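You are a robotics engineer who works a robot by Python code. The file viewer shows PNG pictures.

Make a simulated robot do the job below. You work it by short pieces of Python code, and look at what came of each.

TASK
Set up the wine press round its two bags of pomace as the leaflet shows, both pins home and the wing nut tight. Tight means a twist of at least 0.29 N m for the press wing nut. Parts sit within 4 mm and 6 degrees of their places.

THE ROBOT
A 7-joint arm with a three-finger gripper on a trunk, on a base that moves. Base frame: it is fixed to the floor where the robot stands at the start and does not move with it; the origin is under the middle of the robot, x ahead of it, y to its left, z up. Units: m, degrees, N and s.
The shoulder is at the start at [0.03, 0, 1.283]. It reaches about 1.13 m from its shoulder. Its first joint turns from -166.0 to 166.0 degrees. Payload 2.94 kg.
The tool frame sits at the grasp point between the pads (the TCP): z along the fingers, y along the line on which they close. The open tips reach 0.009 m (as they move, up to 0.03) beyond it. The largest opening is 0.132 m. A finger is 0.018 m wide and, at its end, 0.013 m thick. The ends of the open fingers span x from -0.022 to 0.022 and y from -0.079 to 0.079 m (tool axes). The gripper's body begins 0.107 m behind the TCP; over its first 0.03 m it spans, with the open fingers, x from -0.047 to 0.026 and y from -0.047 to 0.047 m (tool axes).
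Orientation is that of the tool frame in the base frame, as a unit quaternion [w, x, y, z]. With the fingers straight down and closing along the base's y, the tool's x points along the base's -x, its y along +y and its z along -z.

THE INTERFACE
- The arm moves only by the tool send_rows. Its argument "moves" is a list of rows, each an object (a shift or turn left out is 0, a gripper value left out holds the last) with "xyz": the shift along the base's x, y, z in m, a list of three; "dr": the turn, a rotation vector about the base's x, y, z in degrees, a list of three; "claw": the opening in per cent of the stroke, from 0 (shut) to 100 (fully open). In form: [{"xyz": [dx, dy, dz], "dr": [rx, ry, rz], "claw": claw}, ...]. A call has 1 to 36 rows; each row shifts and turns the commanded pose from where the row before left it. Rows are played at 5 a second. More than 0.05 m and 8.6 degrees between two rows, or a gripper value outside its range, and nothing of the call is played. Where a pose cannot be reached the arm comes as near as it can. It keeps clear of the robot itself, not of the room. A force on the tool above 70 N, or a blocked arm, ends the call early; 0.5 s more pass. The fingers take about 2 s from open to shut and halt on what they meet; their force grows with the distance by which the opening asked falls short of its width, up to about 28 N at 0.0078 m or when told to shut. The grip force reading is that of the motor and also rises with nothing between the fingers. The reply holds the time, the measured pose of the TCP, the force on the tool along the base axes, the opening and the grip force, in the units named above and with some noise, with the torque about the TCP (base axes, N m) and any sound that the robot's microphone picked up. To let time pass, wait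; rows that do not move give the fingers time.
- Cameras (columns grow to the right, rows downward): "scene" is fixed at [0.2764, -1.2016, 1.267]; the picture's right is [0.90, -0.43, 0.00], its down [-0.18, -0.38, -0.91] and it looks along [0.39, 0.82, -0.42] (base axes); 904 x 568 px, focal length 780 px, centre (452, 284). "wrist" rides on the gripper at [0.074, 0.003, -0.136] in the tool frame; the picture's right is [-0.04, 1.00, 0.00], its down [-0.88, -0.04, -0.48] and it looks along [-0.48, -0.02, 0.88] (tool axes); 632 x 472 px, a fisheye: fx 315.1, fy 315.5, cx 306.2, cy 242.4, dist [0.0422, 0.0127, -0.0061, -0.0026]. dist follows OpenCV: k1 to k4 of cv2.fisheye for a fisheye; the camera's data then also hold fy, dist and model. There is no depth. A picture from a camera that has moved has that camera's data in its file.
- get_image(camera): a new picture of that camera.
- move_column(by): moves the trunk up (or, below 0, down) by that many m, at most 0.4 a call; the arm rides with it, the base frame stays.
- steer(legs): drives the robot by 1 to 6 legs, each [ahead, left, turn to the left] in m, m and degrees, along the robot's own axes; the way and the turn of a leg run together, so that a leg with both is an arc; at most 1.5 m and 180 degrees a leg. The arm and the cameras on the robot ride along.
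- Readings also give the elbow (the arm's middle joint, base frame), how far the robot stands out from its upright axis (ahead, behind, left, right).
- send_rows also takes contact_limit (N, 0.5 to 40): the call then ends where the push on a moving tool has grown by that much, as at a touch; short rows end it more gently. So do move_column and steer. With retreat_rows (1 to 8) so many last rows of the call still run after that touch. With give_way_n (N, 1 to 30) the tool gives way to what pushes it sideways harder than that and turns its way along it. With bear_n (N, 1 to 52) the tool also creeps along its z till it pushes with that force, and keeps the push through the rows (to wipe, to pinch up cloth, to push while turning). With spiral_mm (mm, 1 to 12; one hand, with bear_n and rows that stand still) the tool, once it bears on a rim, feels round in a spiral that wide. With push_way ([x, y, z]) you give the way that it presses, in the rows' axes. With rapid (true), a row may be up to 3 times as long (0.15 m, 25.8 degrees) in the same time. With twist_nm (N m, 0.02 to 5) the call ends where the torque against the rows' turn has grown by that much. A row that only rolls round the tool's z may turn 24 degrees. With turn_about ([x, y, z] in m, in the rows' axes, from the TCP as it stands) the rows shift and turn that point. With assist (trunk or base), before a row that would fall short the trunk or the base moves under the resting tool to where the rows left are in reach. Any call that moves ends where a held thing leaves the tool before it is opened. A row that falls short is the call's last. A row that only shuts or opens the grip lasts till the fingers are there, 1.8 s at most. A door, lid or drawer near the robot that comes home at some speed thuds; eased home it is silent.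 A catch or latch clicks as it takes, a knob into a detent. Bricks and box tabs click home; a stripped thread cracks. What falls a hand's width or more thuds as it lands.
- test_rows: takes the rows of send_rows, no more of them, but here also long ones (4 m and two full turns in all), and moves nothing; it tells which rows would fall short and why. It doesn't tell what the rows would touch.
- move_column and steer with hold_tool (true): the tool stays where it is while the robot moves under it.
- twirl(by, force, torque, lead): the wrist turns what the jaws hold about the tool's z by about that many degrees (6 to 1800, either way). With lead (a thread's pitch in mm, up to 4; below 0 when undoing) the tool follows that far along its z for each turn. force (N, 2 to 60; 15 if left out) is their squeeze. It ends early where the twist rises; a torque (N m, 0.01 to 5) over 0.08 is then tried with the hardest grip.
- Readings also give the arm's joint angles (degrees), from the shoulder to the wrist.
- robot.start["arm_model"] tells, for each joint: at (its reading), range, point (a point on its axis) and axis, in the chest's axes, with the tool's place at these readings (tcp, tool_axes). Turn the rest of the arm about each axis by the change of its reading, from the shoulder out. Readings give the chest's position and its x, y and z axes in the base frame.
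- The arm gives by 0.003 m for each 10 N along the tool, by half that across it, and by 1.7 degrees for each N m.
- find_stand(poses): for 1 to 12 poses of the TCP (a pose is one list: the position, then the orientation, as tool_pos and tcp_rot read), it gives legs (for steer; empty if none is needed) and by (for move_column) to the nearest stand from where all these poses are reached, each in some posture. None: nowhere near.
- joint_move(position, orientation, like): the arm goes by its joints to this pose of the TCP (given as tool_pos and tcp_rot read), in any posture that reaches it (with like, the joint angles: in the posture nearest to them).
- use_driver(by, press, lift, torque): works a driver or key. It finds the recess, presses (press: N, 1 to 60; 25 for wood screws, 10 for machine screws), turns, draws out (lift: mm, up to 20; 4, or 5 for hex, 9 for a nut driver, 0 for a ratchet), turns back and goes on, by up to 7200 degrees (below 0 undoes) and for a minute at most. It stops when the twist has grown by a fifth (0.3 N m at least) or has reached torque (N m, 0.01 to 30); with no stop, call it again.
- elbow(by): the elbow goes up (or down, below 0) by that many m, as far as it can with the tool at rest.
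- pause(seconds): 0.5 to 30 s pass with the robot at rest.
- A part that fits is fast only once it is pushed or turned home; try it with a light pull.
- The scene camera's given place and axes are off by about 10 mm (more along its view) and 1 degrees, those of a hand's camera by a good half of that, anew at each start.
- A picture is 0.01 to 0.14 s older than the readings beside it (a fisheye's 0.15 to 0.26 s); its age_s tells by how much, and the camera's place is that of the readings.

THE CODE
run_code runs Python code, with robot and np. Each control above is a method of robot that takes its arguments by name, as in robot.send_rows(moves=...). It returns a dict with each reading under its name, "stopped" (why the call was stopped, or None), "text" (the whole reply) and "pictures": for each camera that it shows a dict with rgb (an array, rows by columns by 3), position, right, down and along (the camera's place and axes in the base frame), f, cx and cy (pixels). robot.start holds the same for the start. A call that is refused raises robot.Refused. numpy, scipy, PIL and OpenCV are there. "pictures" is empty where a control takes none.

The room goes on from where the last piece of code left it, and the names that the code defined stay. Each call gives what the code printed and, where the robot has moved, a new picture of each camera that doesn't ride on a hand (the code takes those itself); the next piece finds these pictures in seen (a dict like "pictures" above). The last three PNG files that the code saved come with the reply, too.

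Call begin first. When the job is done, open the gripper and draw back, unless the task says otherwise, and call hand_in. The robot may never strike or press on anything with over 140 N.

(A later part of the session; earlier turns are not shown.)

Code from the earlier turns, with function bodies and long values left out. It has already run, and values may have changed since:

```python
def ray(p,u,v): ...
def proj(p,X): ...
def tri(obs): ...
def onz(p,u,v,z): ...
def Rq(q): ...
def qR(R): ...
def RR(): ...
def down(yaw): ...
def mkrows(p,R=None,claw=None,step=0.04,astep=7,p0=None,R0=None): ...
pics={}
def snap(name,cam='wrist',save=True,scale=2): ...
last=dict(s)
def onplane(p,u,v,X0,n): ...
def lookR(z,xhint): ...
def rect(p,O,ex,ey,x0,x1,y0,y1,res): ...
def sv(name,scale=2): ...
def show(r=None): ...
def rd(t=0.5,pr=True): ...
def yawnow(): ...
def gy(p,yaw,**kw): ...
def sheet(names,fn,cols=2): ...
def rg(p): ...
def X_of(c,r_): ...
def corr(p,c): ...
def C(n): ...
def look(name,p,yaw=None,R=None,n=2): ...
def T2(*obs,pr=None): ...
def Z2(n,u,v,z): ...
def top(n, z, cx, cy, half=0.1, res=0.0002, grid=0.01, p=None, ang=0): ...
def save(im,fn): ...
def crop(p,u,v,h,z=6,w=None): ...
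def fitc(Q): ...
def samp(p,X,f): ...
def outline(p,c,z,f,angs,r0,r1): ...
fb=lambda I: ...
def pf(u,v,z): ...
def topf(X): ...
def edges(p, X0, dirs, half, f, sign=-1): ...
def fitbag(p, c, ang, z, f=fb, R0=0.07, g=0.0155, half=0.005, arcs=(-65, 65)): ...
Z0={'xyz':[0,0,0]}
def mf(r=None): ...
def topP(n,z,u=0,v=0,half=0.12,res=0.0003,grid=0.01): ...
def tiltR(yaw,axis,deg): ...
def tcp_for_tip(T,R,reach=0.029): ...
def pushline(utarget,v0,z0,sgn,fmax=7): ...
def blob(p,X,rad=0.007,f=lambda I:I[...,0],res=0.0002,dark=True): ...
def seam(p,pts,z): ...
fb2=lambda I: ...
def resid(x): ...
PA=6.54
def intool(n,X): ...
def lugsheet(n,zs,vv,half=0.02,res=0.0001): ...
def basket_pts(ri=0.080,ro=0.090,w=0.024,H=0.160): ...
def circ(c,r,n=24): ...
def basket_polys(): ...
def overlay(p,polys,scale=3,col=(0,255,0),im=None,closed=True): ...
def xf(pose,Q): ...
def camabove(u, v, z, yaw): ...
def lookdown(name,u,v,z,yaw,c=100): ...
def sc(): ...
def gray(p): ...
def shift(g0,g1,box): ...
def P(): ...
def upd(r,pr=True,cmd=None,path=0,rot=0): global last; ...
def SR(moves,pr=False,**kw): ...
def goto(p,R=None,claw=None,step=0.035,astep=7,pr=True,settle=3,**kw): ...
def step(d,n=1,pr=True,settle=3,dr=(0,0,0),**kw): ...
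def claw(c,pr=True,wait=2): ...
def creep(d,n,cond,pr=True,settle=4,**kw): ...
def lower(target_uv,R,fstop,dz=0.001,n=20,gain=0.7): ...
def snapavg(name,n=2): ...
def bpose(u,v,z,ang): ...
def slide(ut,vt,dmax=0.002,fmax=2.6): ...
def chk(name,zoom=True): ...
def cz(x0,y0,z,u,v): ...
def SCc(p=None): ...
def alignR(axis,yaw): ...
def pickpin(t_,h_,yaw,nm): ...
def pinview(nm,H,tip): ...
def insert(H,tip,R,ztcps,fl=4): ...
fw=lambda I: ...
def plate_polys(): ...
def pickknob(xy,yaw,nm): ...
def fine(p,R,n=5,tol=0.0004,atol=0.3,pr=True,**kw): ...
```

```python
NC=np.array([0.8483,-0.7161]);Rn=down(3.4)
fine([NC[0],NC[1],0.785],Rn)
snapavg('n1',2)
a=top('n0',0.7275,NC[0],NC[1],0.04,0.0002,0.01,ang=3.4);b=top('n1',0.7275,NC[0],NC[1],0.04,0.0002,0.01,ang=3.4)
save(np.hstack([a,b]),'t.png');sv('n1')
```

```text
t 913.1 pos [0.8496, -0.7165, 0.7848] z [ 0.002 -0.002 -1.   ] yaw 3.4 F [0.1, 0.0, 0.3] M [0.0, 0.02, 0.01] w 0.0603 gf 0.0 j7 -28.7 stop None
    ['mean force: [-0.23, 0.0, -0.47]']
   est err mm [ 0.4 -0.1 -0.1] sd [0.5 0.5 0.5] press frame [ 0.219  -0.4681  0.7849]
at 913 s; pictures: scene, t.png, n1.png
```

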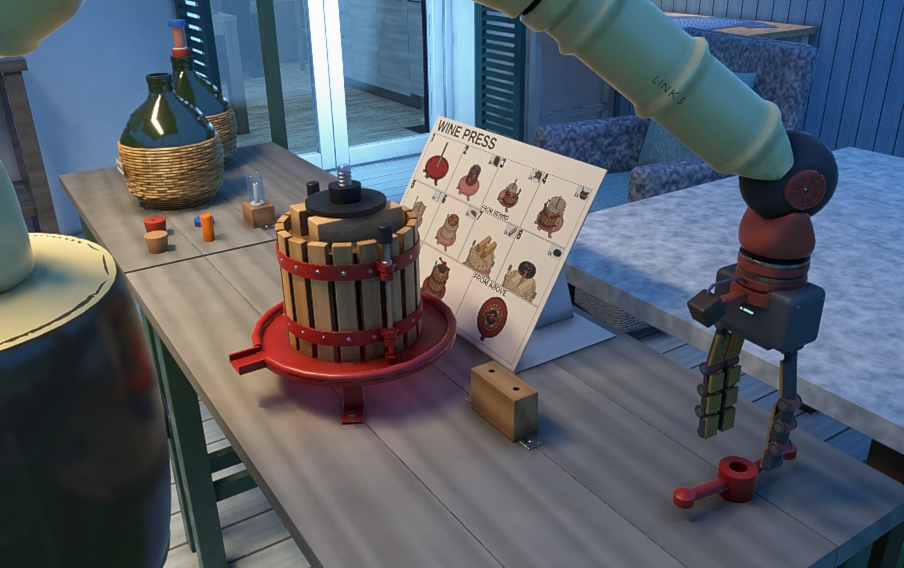

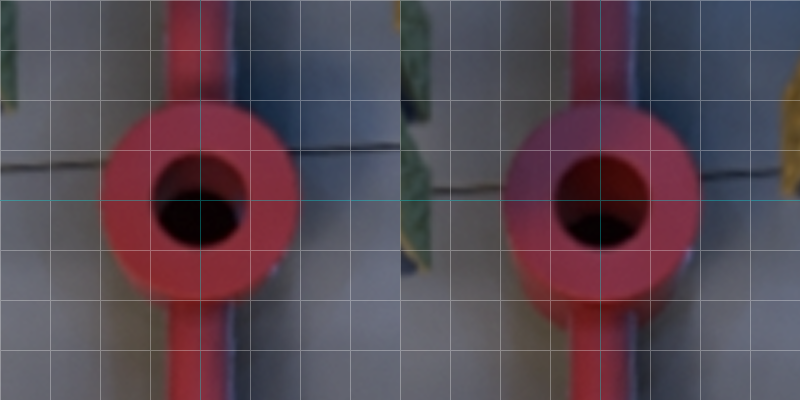

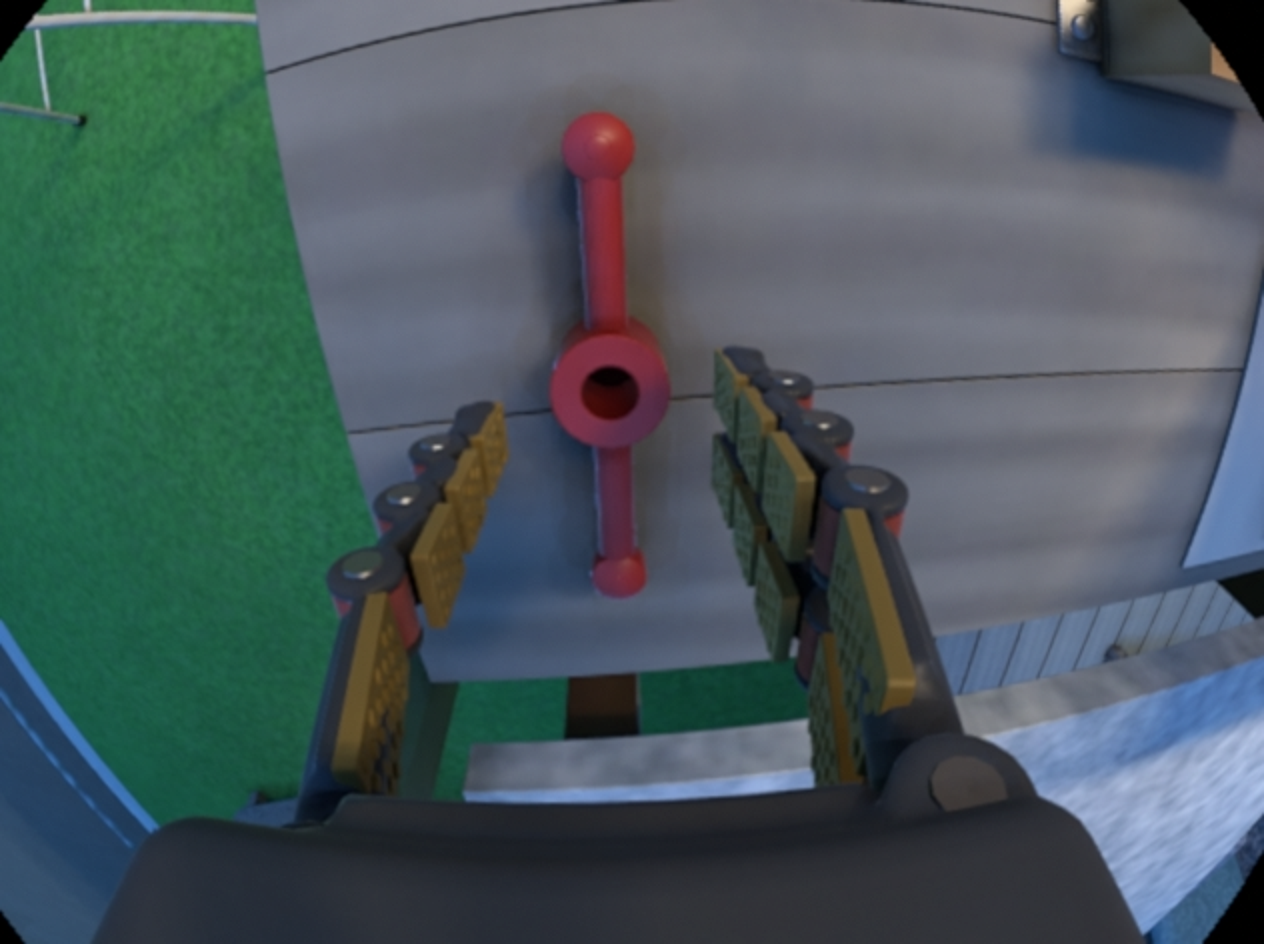

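```python
goto([NC[0],NC[1],0.738],Rn,step=0.008,contact_limit=4)
fine([NC[0],NC[1],0.738],Rn,n=2)
if not last['stopped'] and abs(mf()[2])<2.5:
    claw(36);claw(0,wait=4)
snapavg('n2',2);sv('n2')
print(mf())
```

```text
t 915.7 pos [0.8469, -0.7153, 0.7371] z [ 0.002 -0.002 -1.   ] yaw 3.4 F [-0.1, 0.5, 0.0] M [0.01, -0.01, -0.01] w 0.0603 gf 0.1 j7 -28.7 stop None
    ['mean force: [0.02, 0.3, 0.31]']
t 917.7 pos [0.8474, -0.7173, 0.7375] z [ 0.    -0.004 -1.   ] yaw 3.4 F [0.6, -0.3, 0.2] M [-0.02, -0.01, 0.01] w 0.0603 gf 0.0 j7 -28.4 stop None
    ['mean force: [0.14, -0.21, 0.12]']
   est err mm [-0.2 -0.3 -0.1] sd [0.4 0.4 0.4] press frame [ 0.2184 -0.4682  0.7379]
t 919.1 pos [0.8478, -0.7174, 0.7378] z [ 0.004  0.002 -1.   ] yaw 3.6 F [0.3, -0.4, 0.7] M [-0.02, 0.02, -0.01] w 0.0471 gf 0.0 j7 -28.9 stop None
    ['mean force: [-0.07, -0.12, 0.04]']
t 920.9 pos [0.8477, -0.7174, 0.7377] z [-0.     0.002 -1.   ] yaw 3.2 F [-1.6, 0.1, -0.3] M [0.01, 0.03, 0.05] w 0.0384 gf 27.9 j7 -28.6 stop None
    ['mean force: [-0.75, 0.0, 0.06]']
[-0.75  0.    0.06]
at 921 s; pictures: scene, n2.png
```

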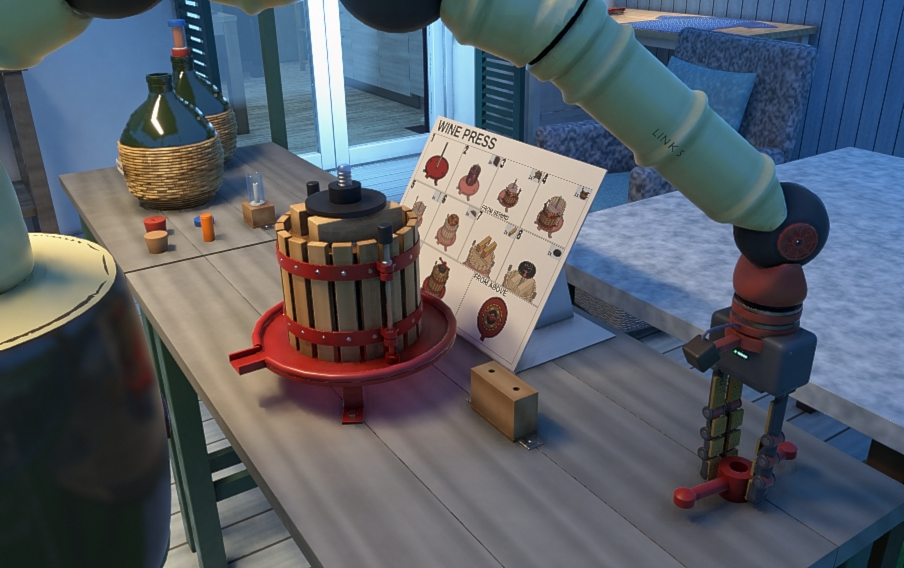

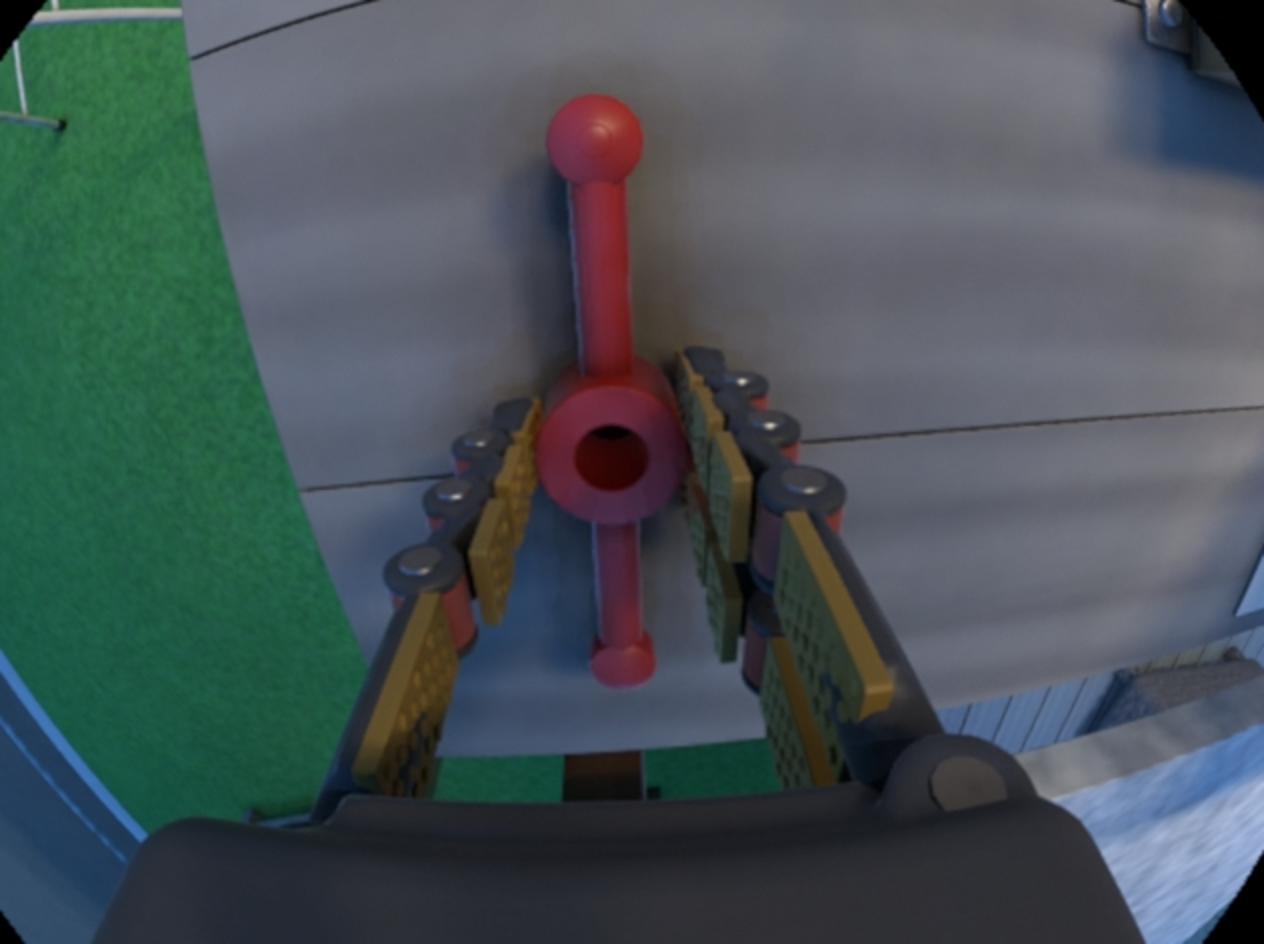

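```python
zg=P()[2];print(zg)
step([0,0,0.02],4)
step([0,0,0.06],3)
snapavg('n3',2);sv('n3')
def inh(n,dz=0.0105,half=0.04,res=0.0002):
    p=pics[n];t=p['tool_pos'];R=p['R'].as_matrix();yw=np.degrees(np.arctan2(-R[0,1],R[1,1]))
    c=t+R[:,2]*dz
    return top(n,c[2],c[0],c[1],half,res,0.01,ang=yw)
save(np.hstack([inh('n2'),inh('n3')]),'t.png')
print(mf())
```

```text
0.7378610486001123
t 922.5 pos [0.8481, -0.7173, 0.7578] z [ 0.  0. -1.] yaw 3.2 F [-0.1, -0.3, -4.0] M [0.01, -0.02, 0.01] w 0.0384 gf 27.6 j7 -28.5 stop None
    ['mean force: [0.06, -0.07, -4.11]']
   press frame [ 0.2183 -0.4686  0.7578]
t 923.9 pos [0.8495, -0.7151, 0.8171] z [ 0.  0. -1.] yaw 3.2 F [0.6, 0.5, -4.1] M [0.0, 0.0, -0.04] w 0.0384 gf 27.8 j7 -28.4 stop None
    ['mean force: [-0.1, -0.25, -4.08]']
   press frame [ 0.2189 -0.468   0.8175]
[-0.1  -0.25 -4.08]
at 924 s; pictures: scene, n3.png, t.png
```

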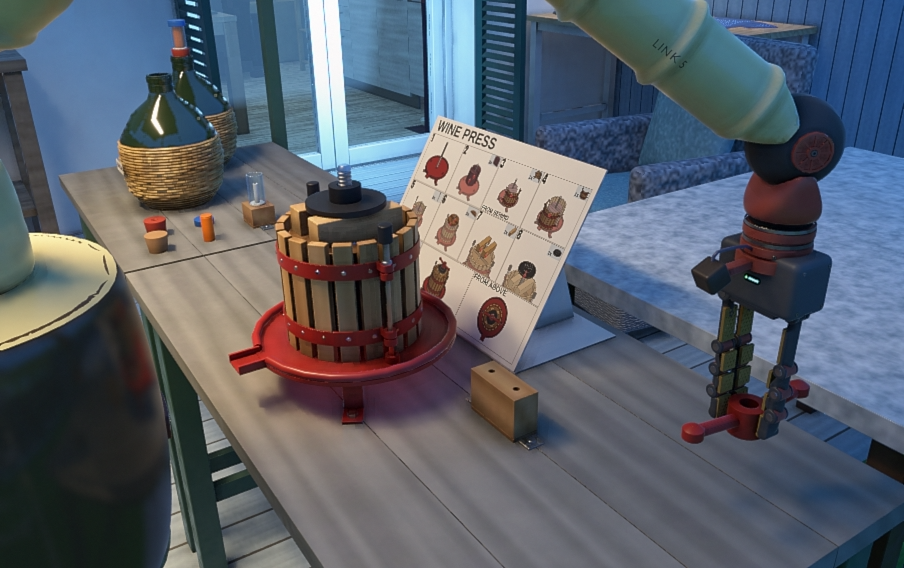

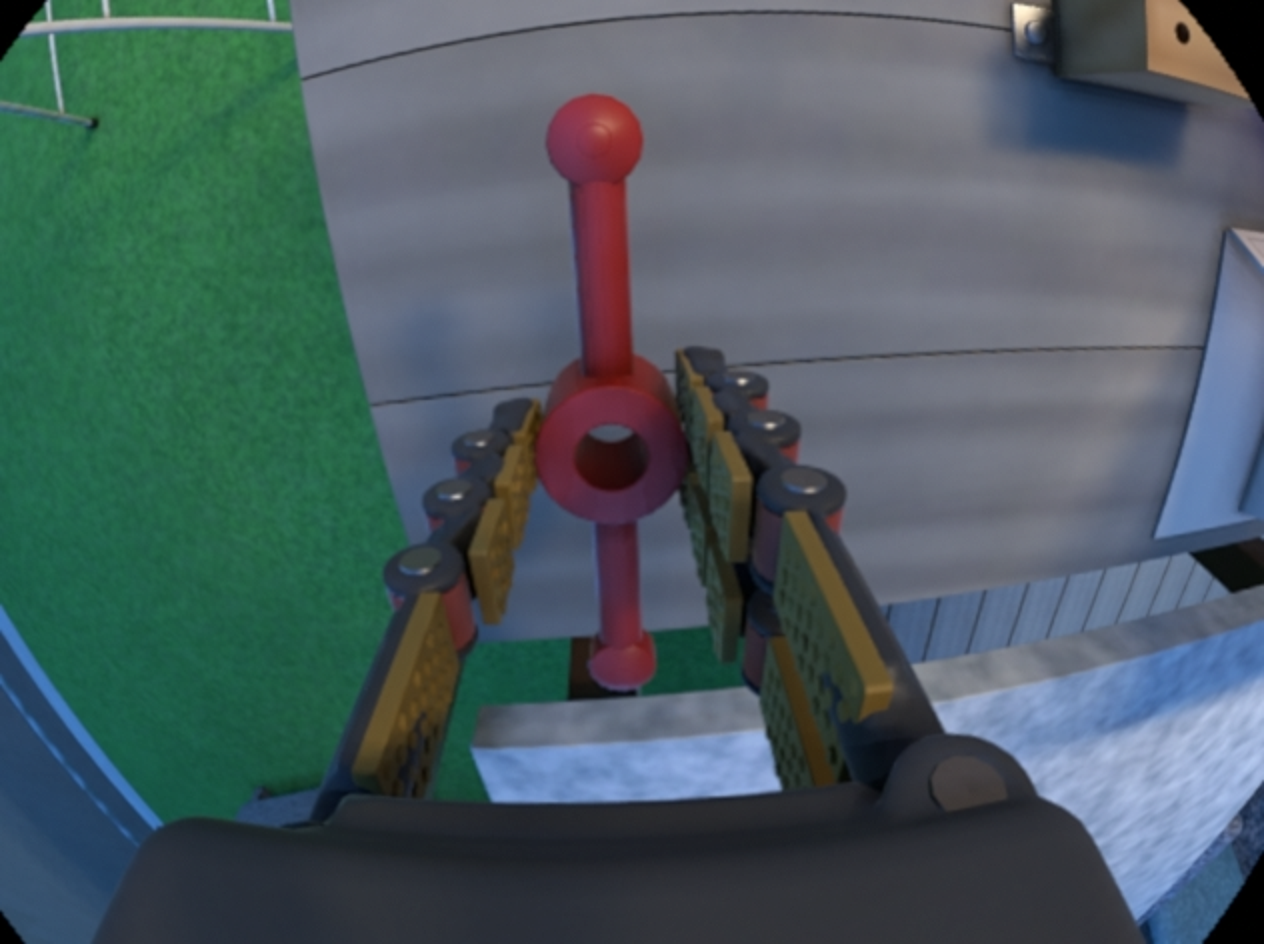

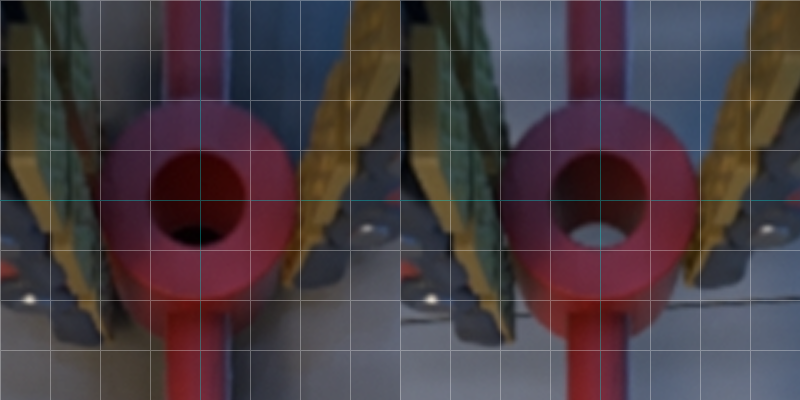

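```python
goto([0.83,-0.70,1.10],Rn,step=0.03)
print(last['text'])
d=pf(0,0,1.10)-P()
print(robot.test_rows(moves=[{'xyz':d.tolist()},{'dr':[0,0,85]},{'dr':[0,0,85]},{'xyz':[0,0,-0.07]},{'dr':[0,0,-160]},{'dr':[0,0,-160],'xyz':[0,0,-0.02]}])['text'])
```

```text
t 926.6 pos [0.8302, -0.7016, 1.1013] z [-0.     0.002 -1.   ] yaw 3.2 F [0.0, -1.0, -4.8] M [0.0, 0.0, -0.02] w 0.0384 gf 27.9 j7 -27.9 stop None
    ['mean force: [-0.38, -0.22, -3.23]']
t: 926.6
tool_pos: [0.8302, -0.7016, 1.1013]
tcp_rot: [0.0, -0.028, 1.0, 0.001]
ft_force: [0.0, -1.0, -4.8]
mean force: [-0.38, -0.22, -3.23]
moment: [0.0, 0.0, -0.02]
width: 0.0384
gripper_force: 27.9
joint angles: [24.3, 38.0, 12.7, 54.7, 1.1, 74.3, -27.9]
elbow: [0.442, -0.5525, 1.4417]
joints allow a turn about the tool's z of: [190.0, -140.0]
trunk travel left (down, up): [-0.218, 0.322]
robot x, y, heading: [0.1056, -0.4154, -0.0]
stands out: [0.782, 0.28, 0.3, 0.341]
chest position: [0.1178, -0.3965, 1.1568]
chest axes: [[0.9999, -0.0004, -0.0127], [0.0002, 0.9999, -0.0156], [0.0127, 0.0156, 0.9998]]
every row is in reach
at 927 s; pictures: scene
```

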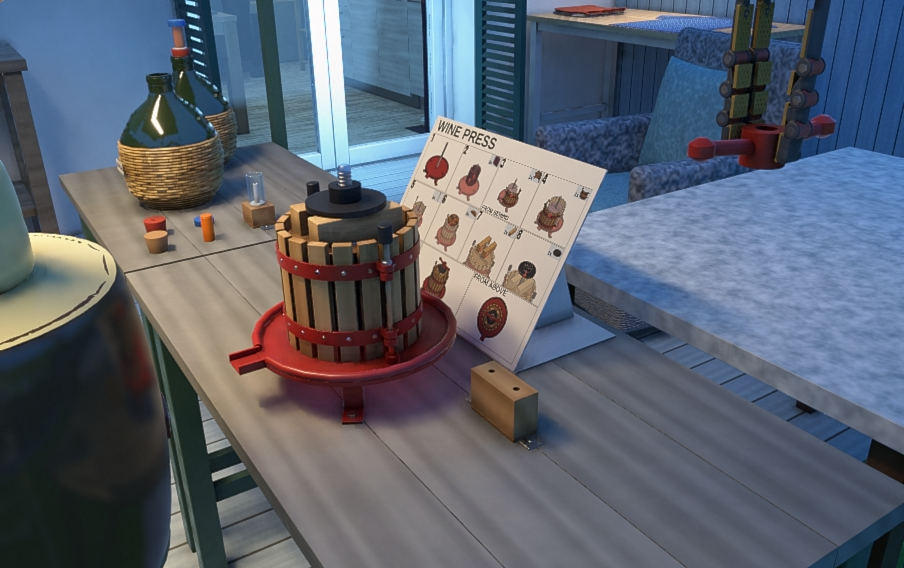

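```python
goto(pf(0,0,1.10),down(PA),step=0.03)
fine(pf(0,0,1.085),down(PA))
print(last['text'])
snapavg('n4',2);sv('n4')
save(np.hstack([topP('n4',0.964,0,0,0.08,0.0002),topP('n4',0.9895,0,0,0.08,0.0002)]),'t.png')
```

```text
t 931.5 pos [0.5793, -0.2757, 1.1] z [ 0.  0. -1.] yaw 6.9 F [-1.0, -0.6, -3.5] M [0.05, -0.02, -0.01] w 0.0384 gf 28.3 j7 7.0 stop None
    ['mean force: [-0.36, 0.2, -4.4]']
t 935.1 pos [0.5783, -0.2771, 1.0845] z [ 0.002 -0.004 -1.   ] yaw 6.7 F [-0.3, 0.4, -3.4] M [-0.01, 0.02, 0.0] w 0.0384 gf 28.2 j7 7.6 stop None
    ['mean force: [0.35, 0.04, -4.19]']
   est err mm [ 0.1 -0.3 -0.1] sd [0.5 0.5 0.5] press frame [ 0.0001 -0.0003  1.0849]
t: 935.1
tool_pos: [0.5783, -0.2771, 1.0845]
tcp_rot: [0.001, -0.058, 0.998, -0.002]
ft_force: [-0.3, 0.4, -3.4]
mean force: [0.35, 0.04, -4.19]
moment: [-0.01, 0.02, 0.0]
width: 0.0384
gripper_force: 28.2
joint angles: [-14.7, -7.6, 28.9, 105.4, 0.9, 52.3, 7.6]
elbow: [0.2191, -0.3882, 1.5702]
joints allow a turn about the tool's z of: [160.0, -180.0]
trunk travel left (down, up): [-0.218, 0.322]
robot x, y, heading: [0.1055, -0.4154, -0.0]
stands out: [0.533, 0.28, 0.307, 0.27]
chest position: [0.1133, -0.3922, 1.1567]
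chest axes: [[1.0, -0.0004, -0.0094], [0.0002, 0.9998, -0.0193], [0.0094, 0.0193, 0.9998]]
at 935 s; pictures: scene, n4.png, t.png
```

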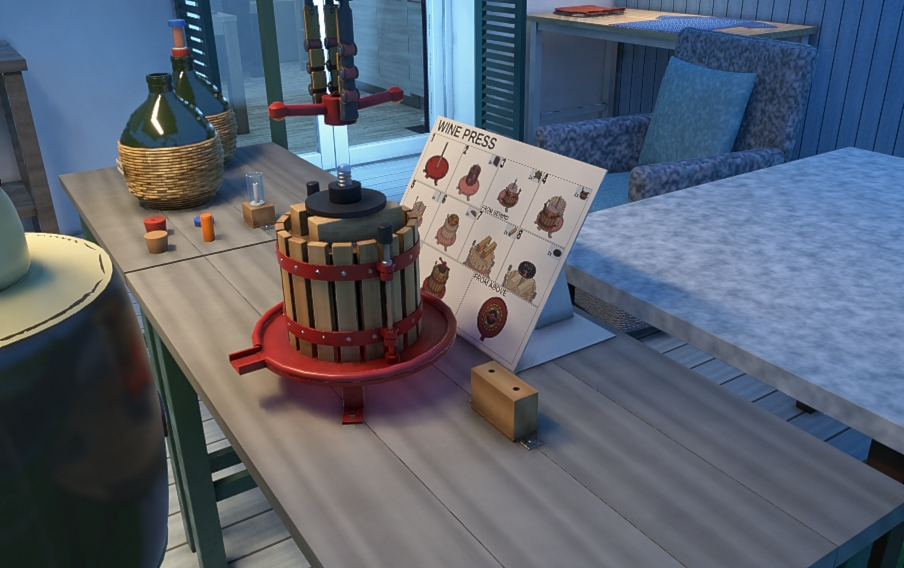

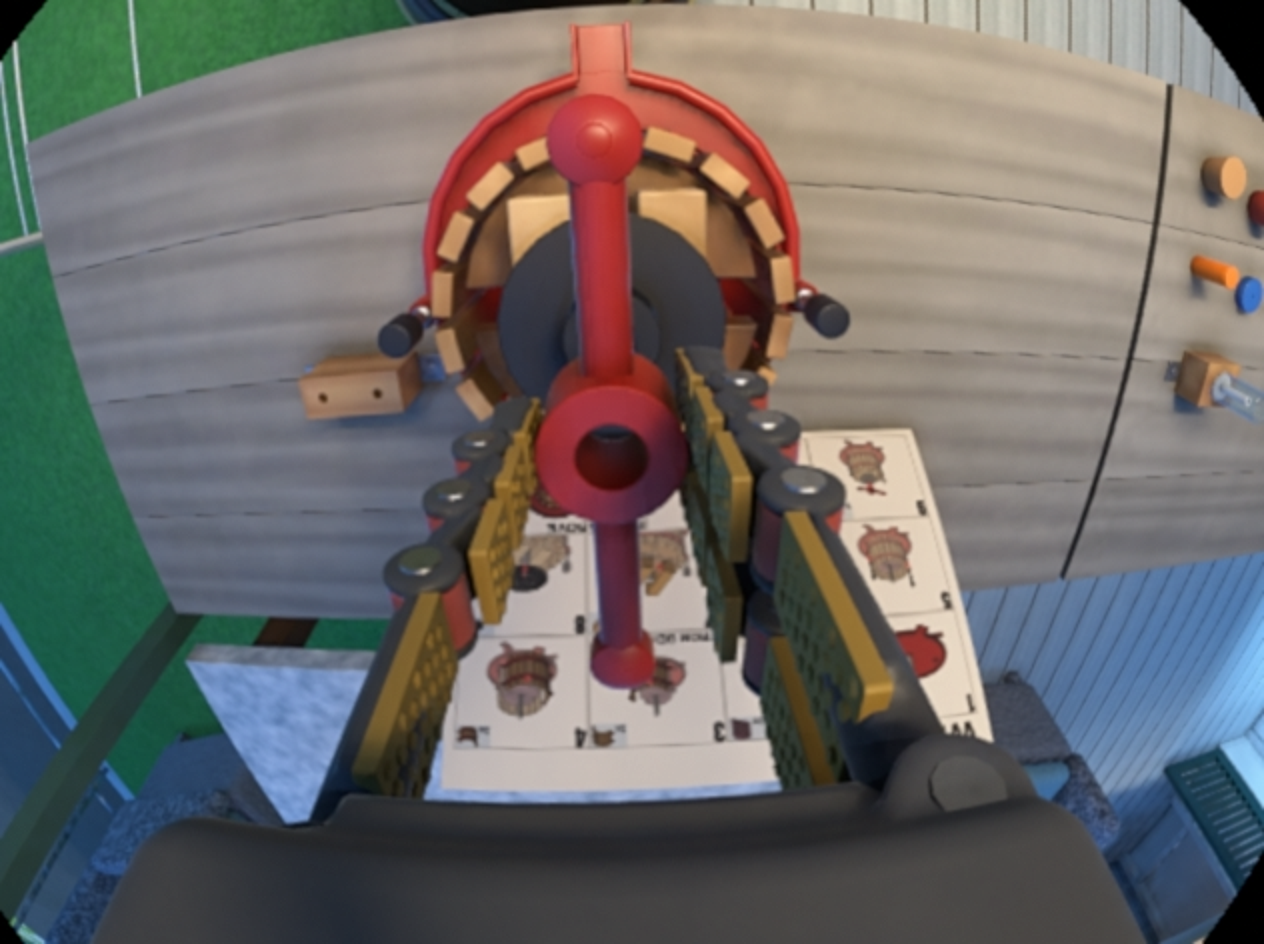

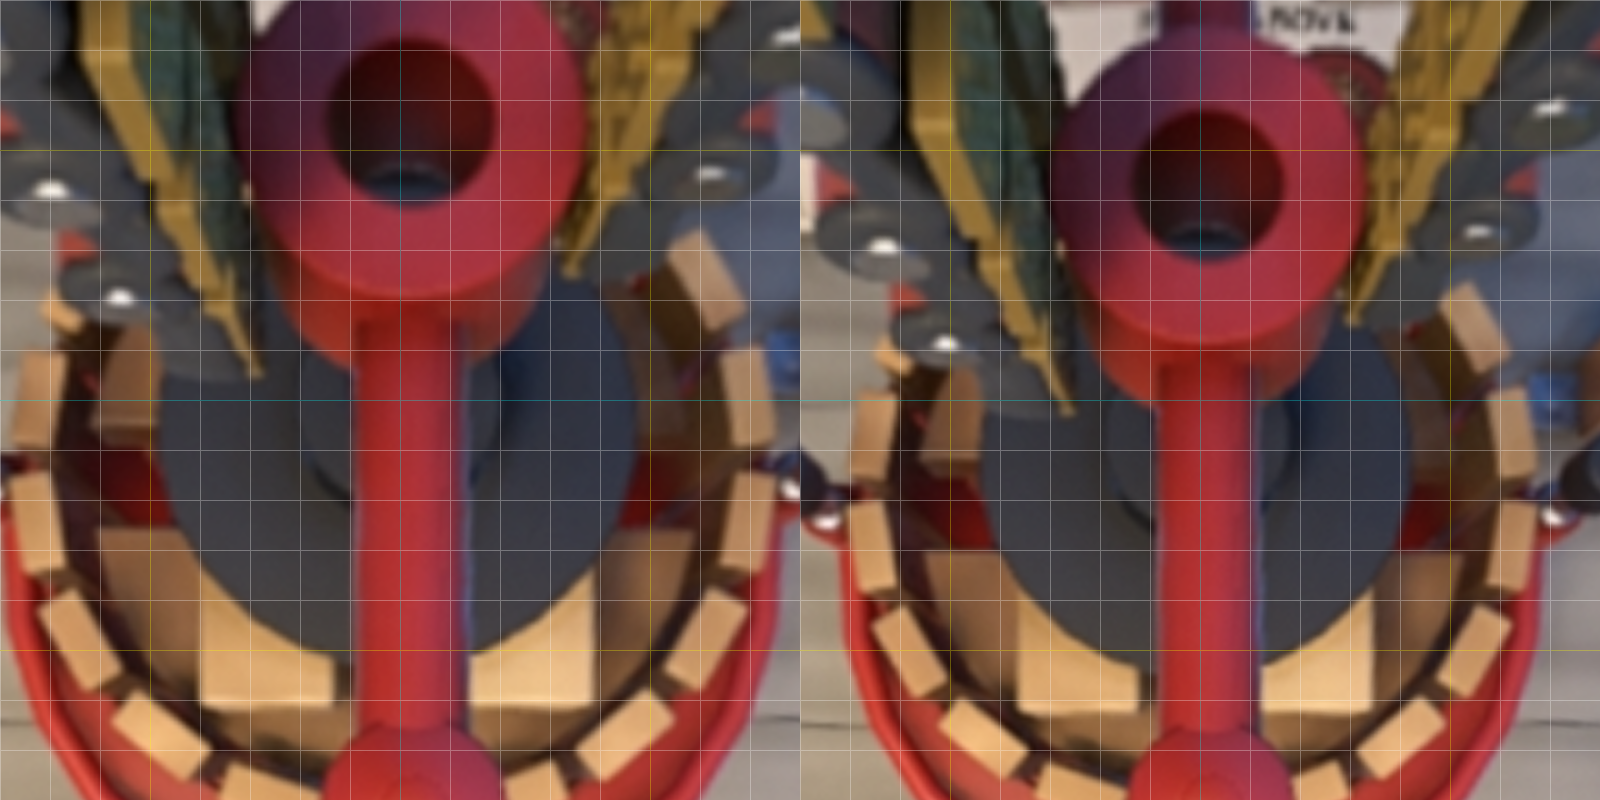

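```python
fine(pf(0,0,1.07),down(PA+90))
snapavg('n5',2)
c1=crop(sc(),345,165,60,6,70)
fine(pf(0,0,1.07),down(PA+165))
snapavg('n6',2)
print(last['text'])
save(np.hstack([topP('n5',0.964,0,0,0.06,0.00015),topP('n6',0.964,0,0,0.06,0.00015)]),'t.png')
c2=crop(sc(),345,165,60,6,70)
save(np.hstack([np.array(c1),np.array(c2)]),'s.png')
```

```text
t 940.2 pos [0.5783, -0.2753, 1.0691] z [-0.004 -0.002 -1.   ] yaw 96.5 F [0.8, 0.5, -4.0] M [0.01, 0.01, 0.0] w 0.0384 gf 28.4 j7 -82.6 stop None
    ['mean force: [-0.01, 0.21, -3.94]']
   est err mm [0. 0. 0.] sd [0.6 0.6 0.6] press frame [0.   0.   1.07]
t 944.9 pos [0.5775, -0.2779, 1.0687] z [-0.002  0.004 -1.   ] yaw 171.4 F [-0.6, -0.5, -3.3] M [-0.02, 0.01, 0.0] w 0.0384 gf 27.8 j7 -157.9 stop None
    ['mean force: [-0.12, -0.39, -4.1]']
   est err mm [0. 0. 0.] sd [0.6 0.6 0.6] press frame [0.   0.   1.07]
t: 944.9
tool_pos: [0.5775, -0.2779, 1.0687]
tcp_rot: [-0.002, 0.997, -0.075, -0.001]
ft_force: [-0.6, -0.5, -3.3]
mean force: [-0.12, -0.39, -4.1]
moment: [-0.02, 0.01, 0.0]
width: 0.0384
gripper_force: 27.8
joint angles: [-14.4, -7.0, 29.8, 105.7, 1.5, 50.7, -157.9]
elbow: [0.2283, -0.3882, 1.5664]
joints allow a turn about the tool's z of: [320.0, -10.0]
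trunk travel left (down, up): [-0.218, 0.322]
robot x, y, heading: [0.1055, -0.4154, -0.0]
stands out: [0.57, 0.279, 0.307, 0.27]
chest position: [0.1131, -0.3923, 1.1567]
chest axes: [[1.0, -0.0004, -0.0092], [0.0002, 0.9998, -0.0193], [0.0092, 0.0193, 0.9998]]
at 945 s; pictures: scene, t.png, s.png
```

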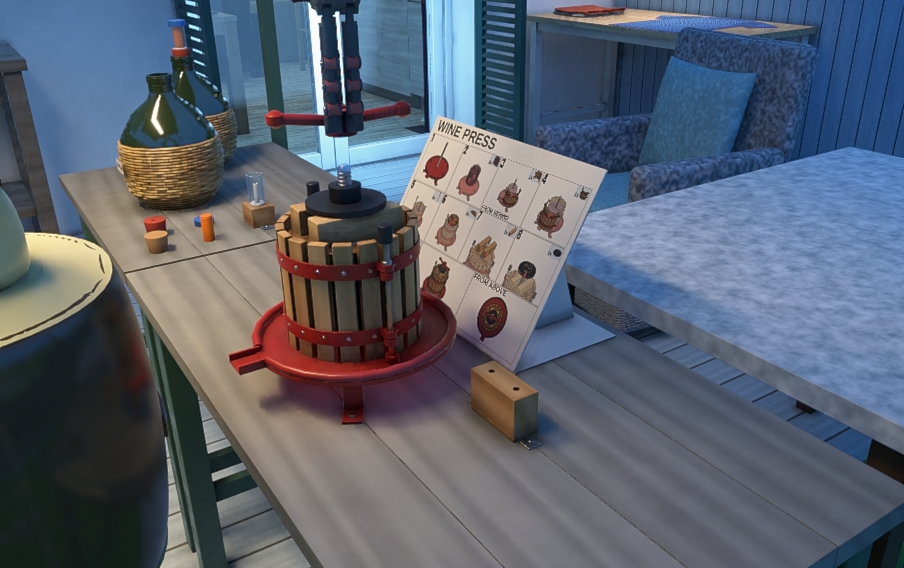

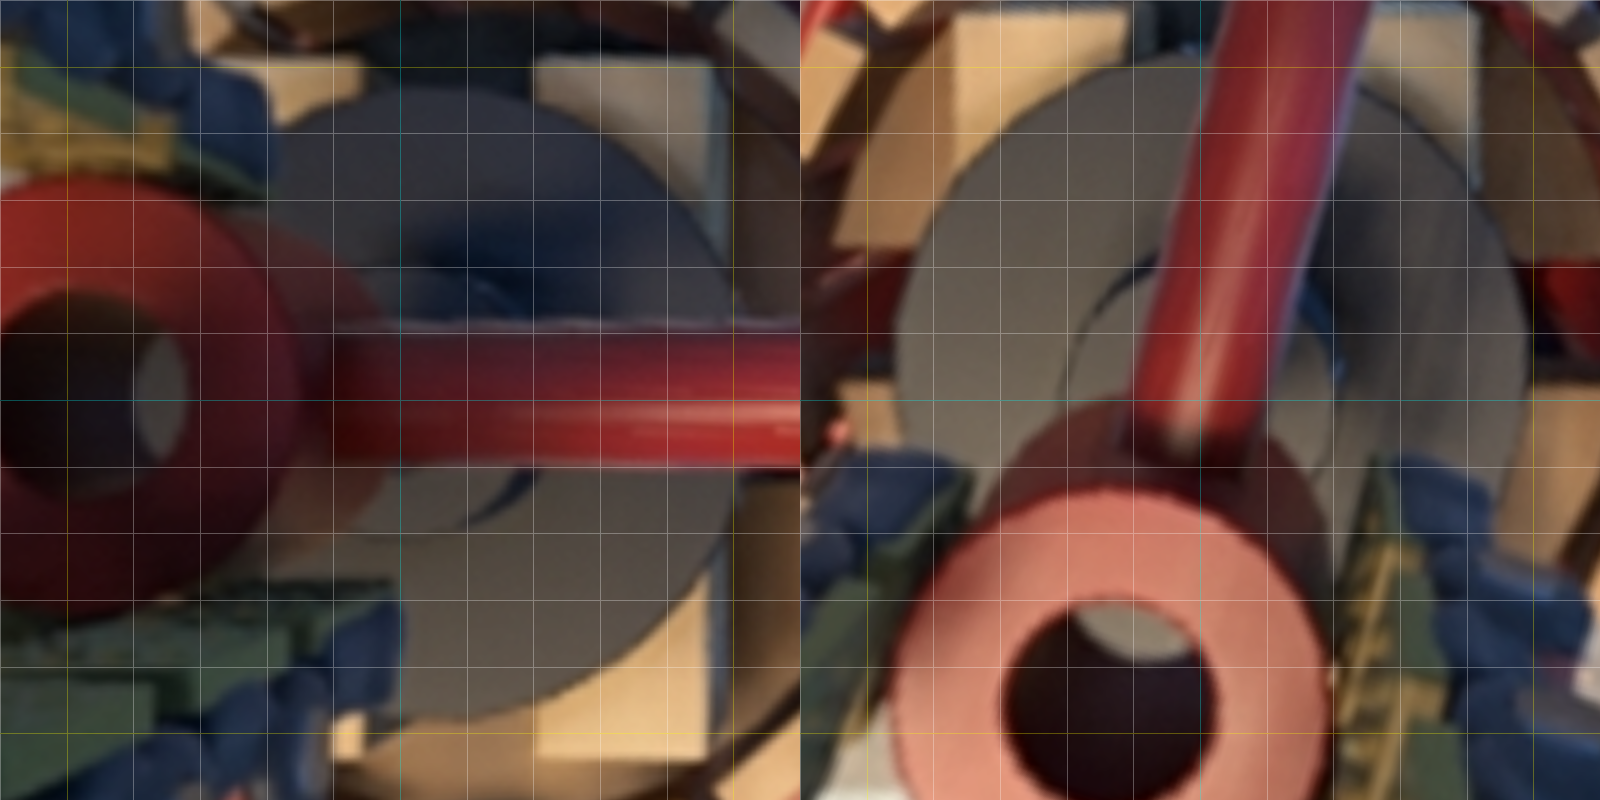

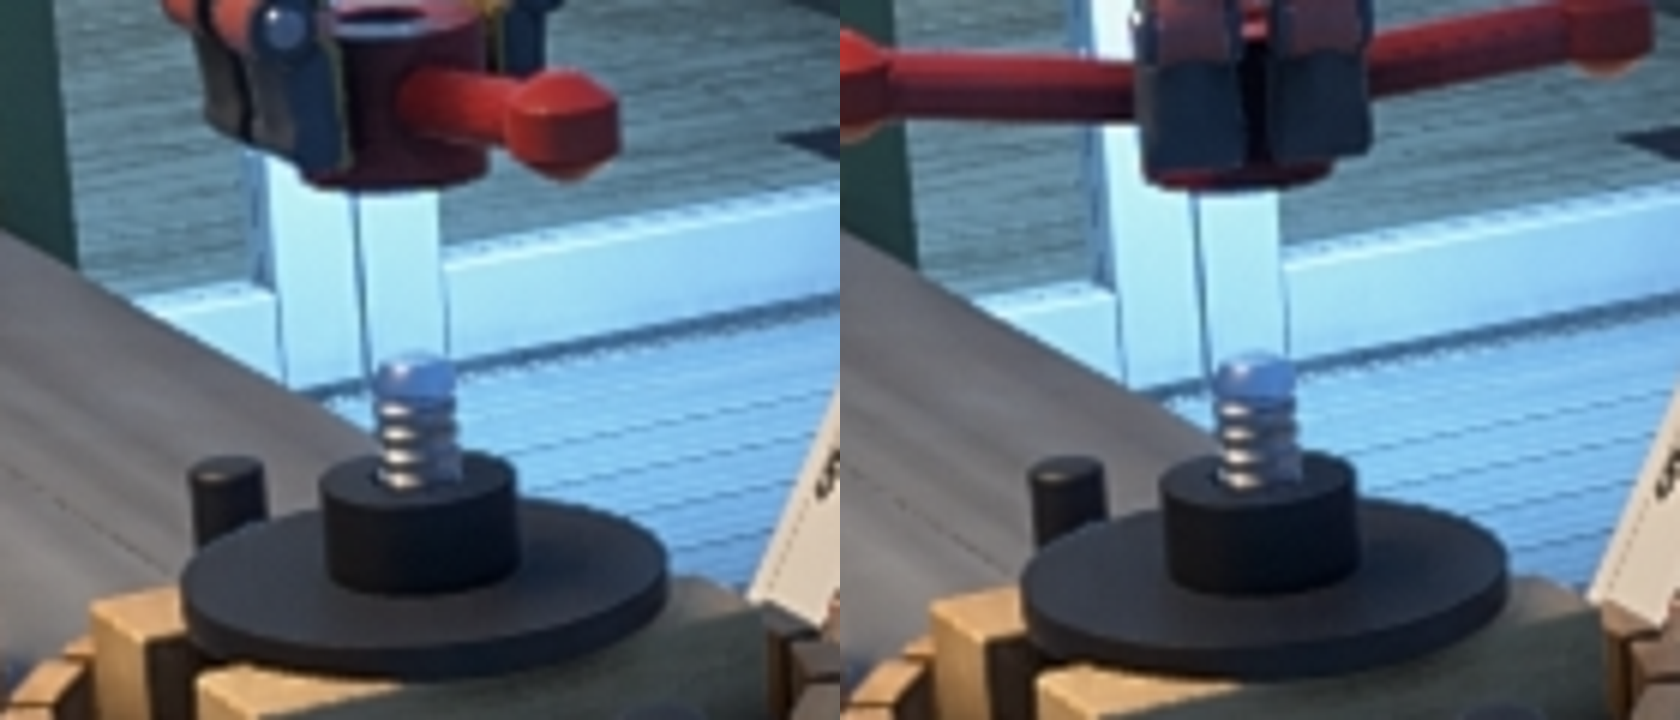

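```python
R0=down(PA+165)
goto(pf(-0.0003,0,1.039),R0,step=0.01,contact_limit=4)
fine(pf(-0.0003,0,1.039),R0,n=3)
creep([0,0,-0.0015],14,lambda F:F[2]>-1.5 or np.hypot(F[0],F[1])>3)
save(crop(sc(),345,175,60,7,70),'s.png')
```

```text
t 947.2 pos [0.5772, -0.2755, 1.0384] z [-0.004 -0.004 -1.   ] yaw 171.6 F [0.3, 0.4, -4.2] M [0.04, 0.01, 0.02] w 0.0384 gf 28.1 j7 -157.6 stop None
    ['mean force: [0.04, 0.05, -4.17]']
t 949.9 pos [0.5784, -0.2764, 1.0389] z [ 0.     0.002 -1.   ] yaw 171.5 F [0.5, -0.3, -3.9] M [0.04, -0.03, -0.01] w 0.0384 gf 27.9 j7 -158.0 stop None
    ['mean force: [0.02, 0.02, -4.0]']
   est err mm [ 0.3 -0.1 -0. ] sd [0.5 0.5 0.5] press frame [-0.0001 -0.0001  1.039 ]
[-0.0003 -0.0001  1.0377] F [ 0.35 -0.02 -3.96] M [-0.03, 0.0, 0.0] 
[-0.0006 -0.0002  1.0362] F [-0.07  0.12 -4.29] M [0.01, 0.0, -0.01] 
[-0.0005 -0.0002  1.0349] F [ 0.3  -0.03 -4.49] M [0.01, 0.02, 0.0] 
[-0.0003 -0.0003  1.0332] F [-0.17 -0.04 -4.35] M [0.01, -0.01, -0.01] 
[-0.0003 -0.0003  1.0319] F [ 0.22  0.45 -4.25] M [0.03, 0.02, -0.02] 
[-0.0001 -0.0004  1.0304] F [ 0.95  0.92 -3.69] M [-0.01, 0.0, 0.0] 
[-0.0001 -0.0004  1.0289] F [0.69 2.99 0.41] M [-0.03, 0.01, -0.02]
at 958 s; pictures: scene, s.png
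```

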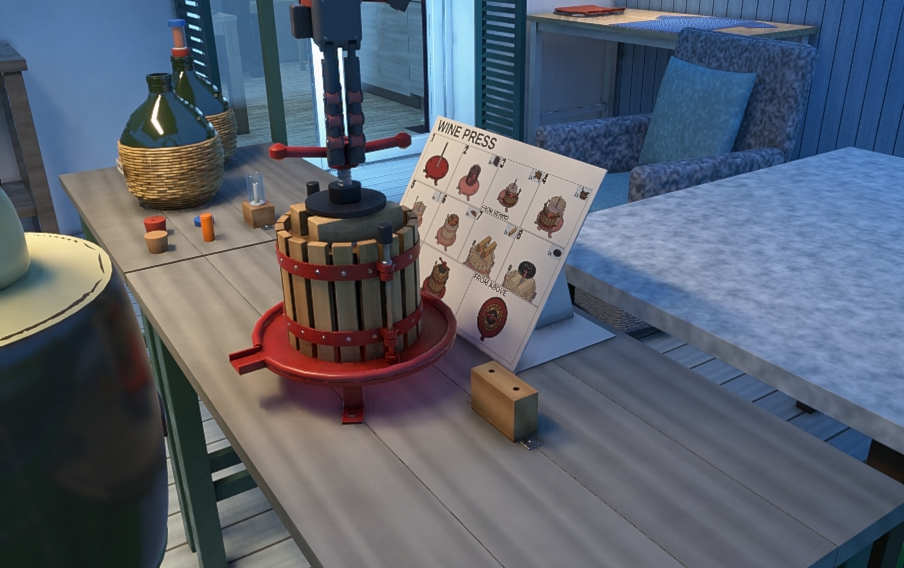

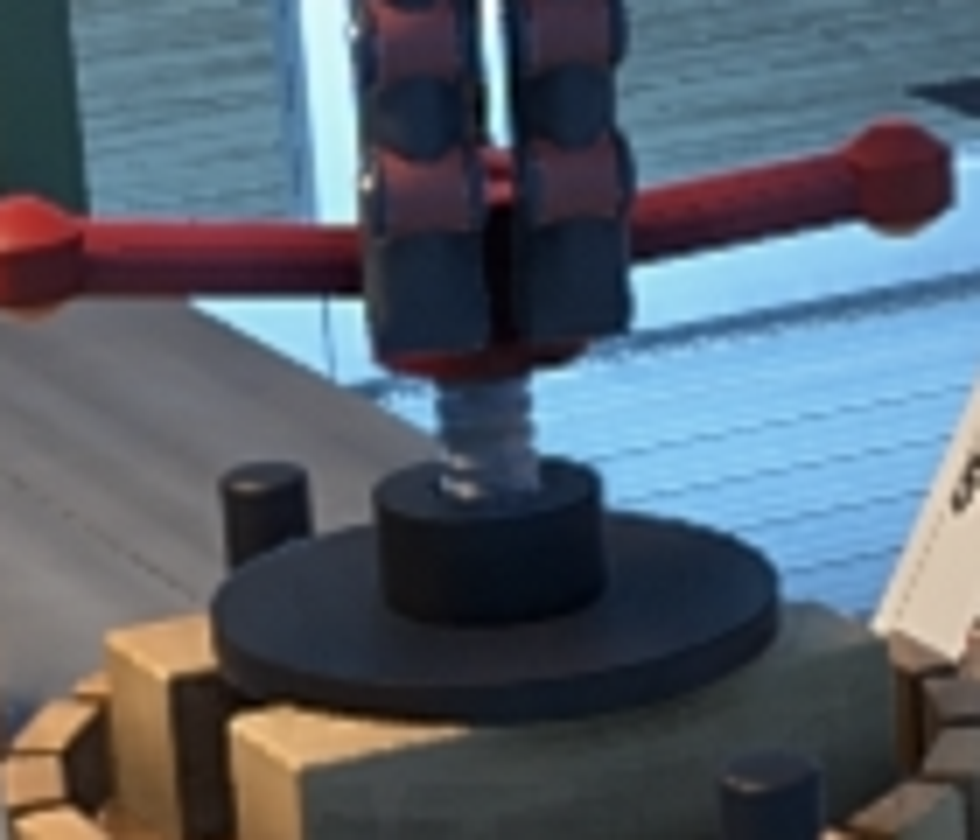

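```python
for i in range(8):
    F=mf();d=np.array([F[0],F[1],0])*0.0002
    d=np.clip(d,-0.0007,0.0007)
    if F[2]<0 : d[2]=-0.0007
    r=SR([{'xyz':d.tolist()}]+[Z0]*5)
    print(np.round(d*1000,1),topf(P()),'F',mf(),'M',r['moment'],r['stopped'] or '',r.get('sound',''))
show()
save(crop(sc(),345,175,60,7,70),'s.png')
```

```text
[0.1 0.6 0. ] [0.0002 0.0002 1.0289] F [ 1.84 -0.93  1.46] M [0.01, 0.02, 0.0]  
[ 0.4 -0.2  0. ] [ 0.0005 -0.      1.0289] F [1.94 1.93 1.91] M [0.01, -0.04, 0.0]  
[0.4 0.4 0. ] [0.0009 0.0003 1.0289] F [0.35 0.46 2.25] M [0.01, -0.04, -0.02]  
[0.1 0.1 0. ] [0.001  0.0004 1.0289] F [-0.19 -0.18  2.24] M [-0.01, -0.03, 0.01]  
[-0. -0.  0.] [0.001  0.0004 1.0289] F [-0.11 -0.13  2.01] M [0.01, -0.09, -0.02]  
[-0. -0.  0.] [0.0009 0.0003 1.0289] F [-0.06 -0.42  2.23] M [-0.01, -0.04, -0.03]  
[-0.  -0.1  0. ] [0.0009 0.0003 1.0289] F [-0.07 -0.56  2.35] M [0.02, -0.02, 0.0]  
[-0.  -0.1  0. ] [0.0009 0.0001 1.0289] F [-0.38 -0.26  2.2 ] M [0.0, -0.02, 0.0]  
t 968.0 pos [0.5788, -0.2766, 1.0305] z [ 0.     0.002 -1.   ] yaw 171.5 F [-0.3, -1.3, 1.8] M [0.0, -0.02, 0.0] w 0.0384 gf 27.5 j7 -157.8 stop None
    ['mean force: [-0.38, -0.26, 2.2]']
at 968 s; pictures: scene, s.png
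```

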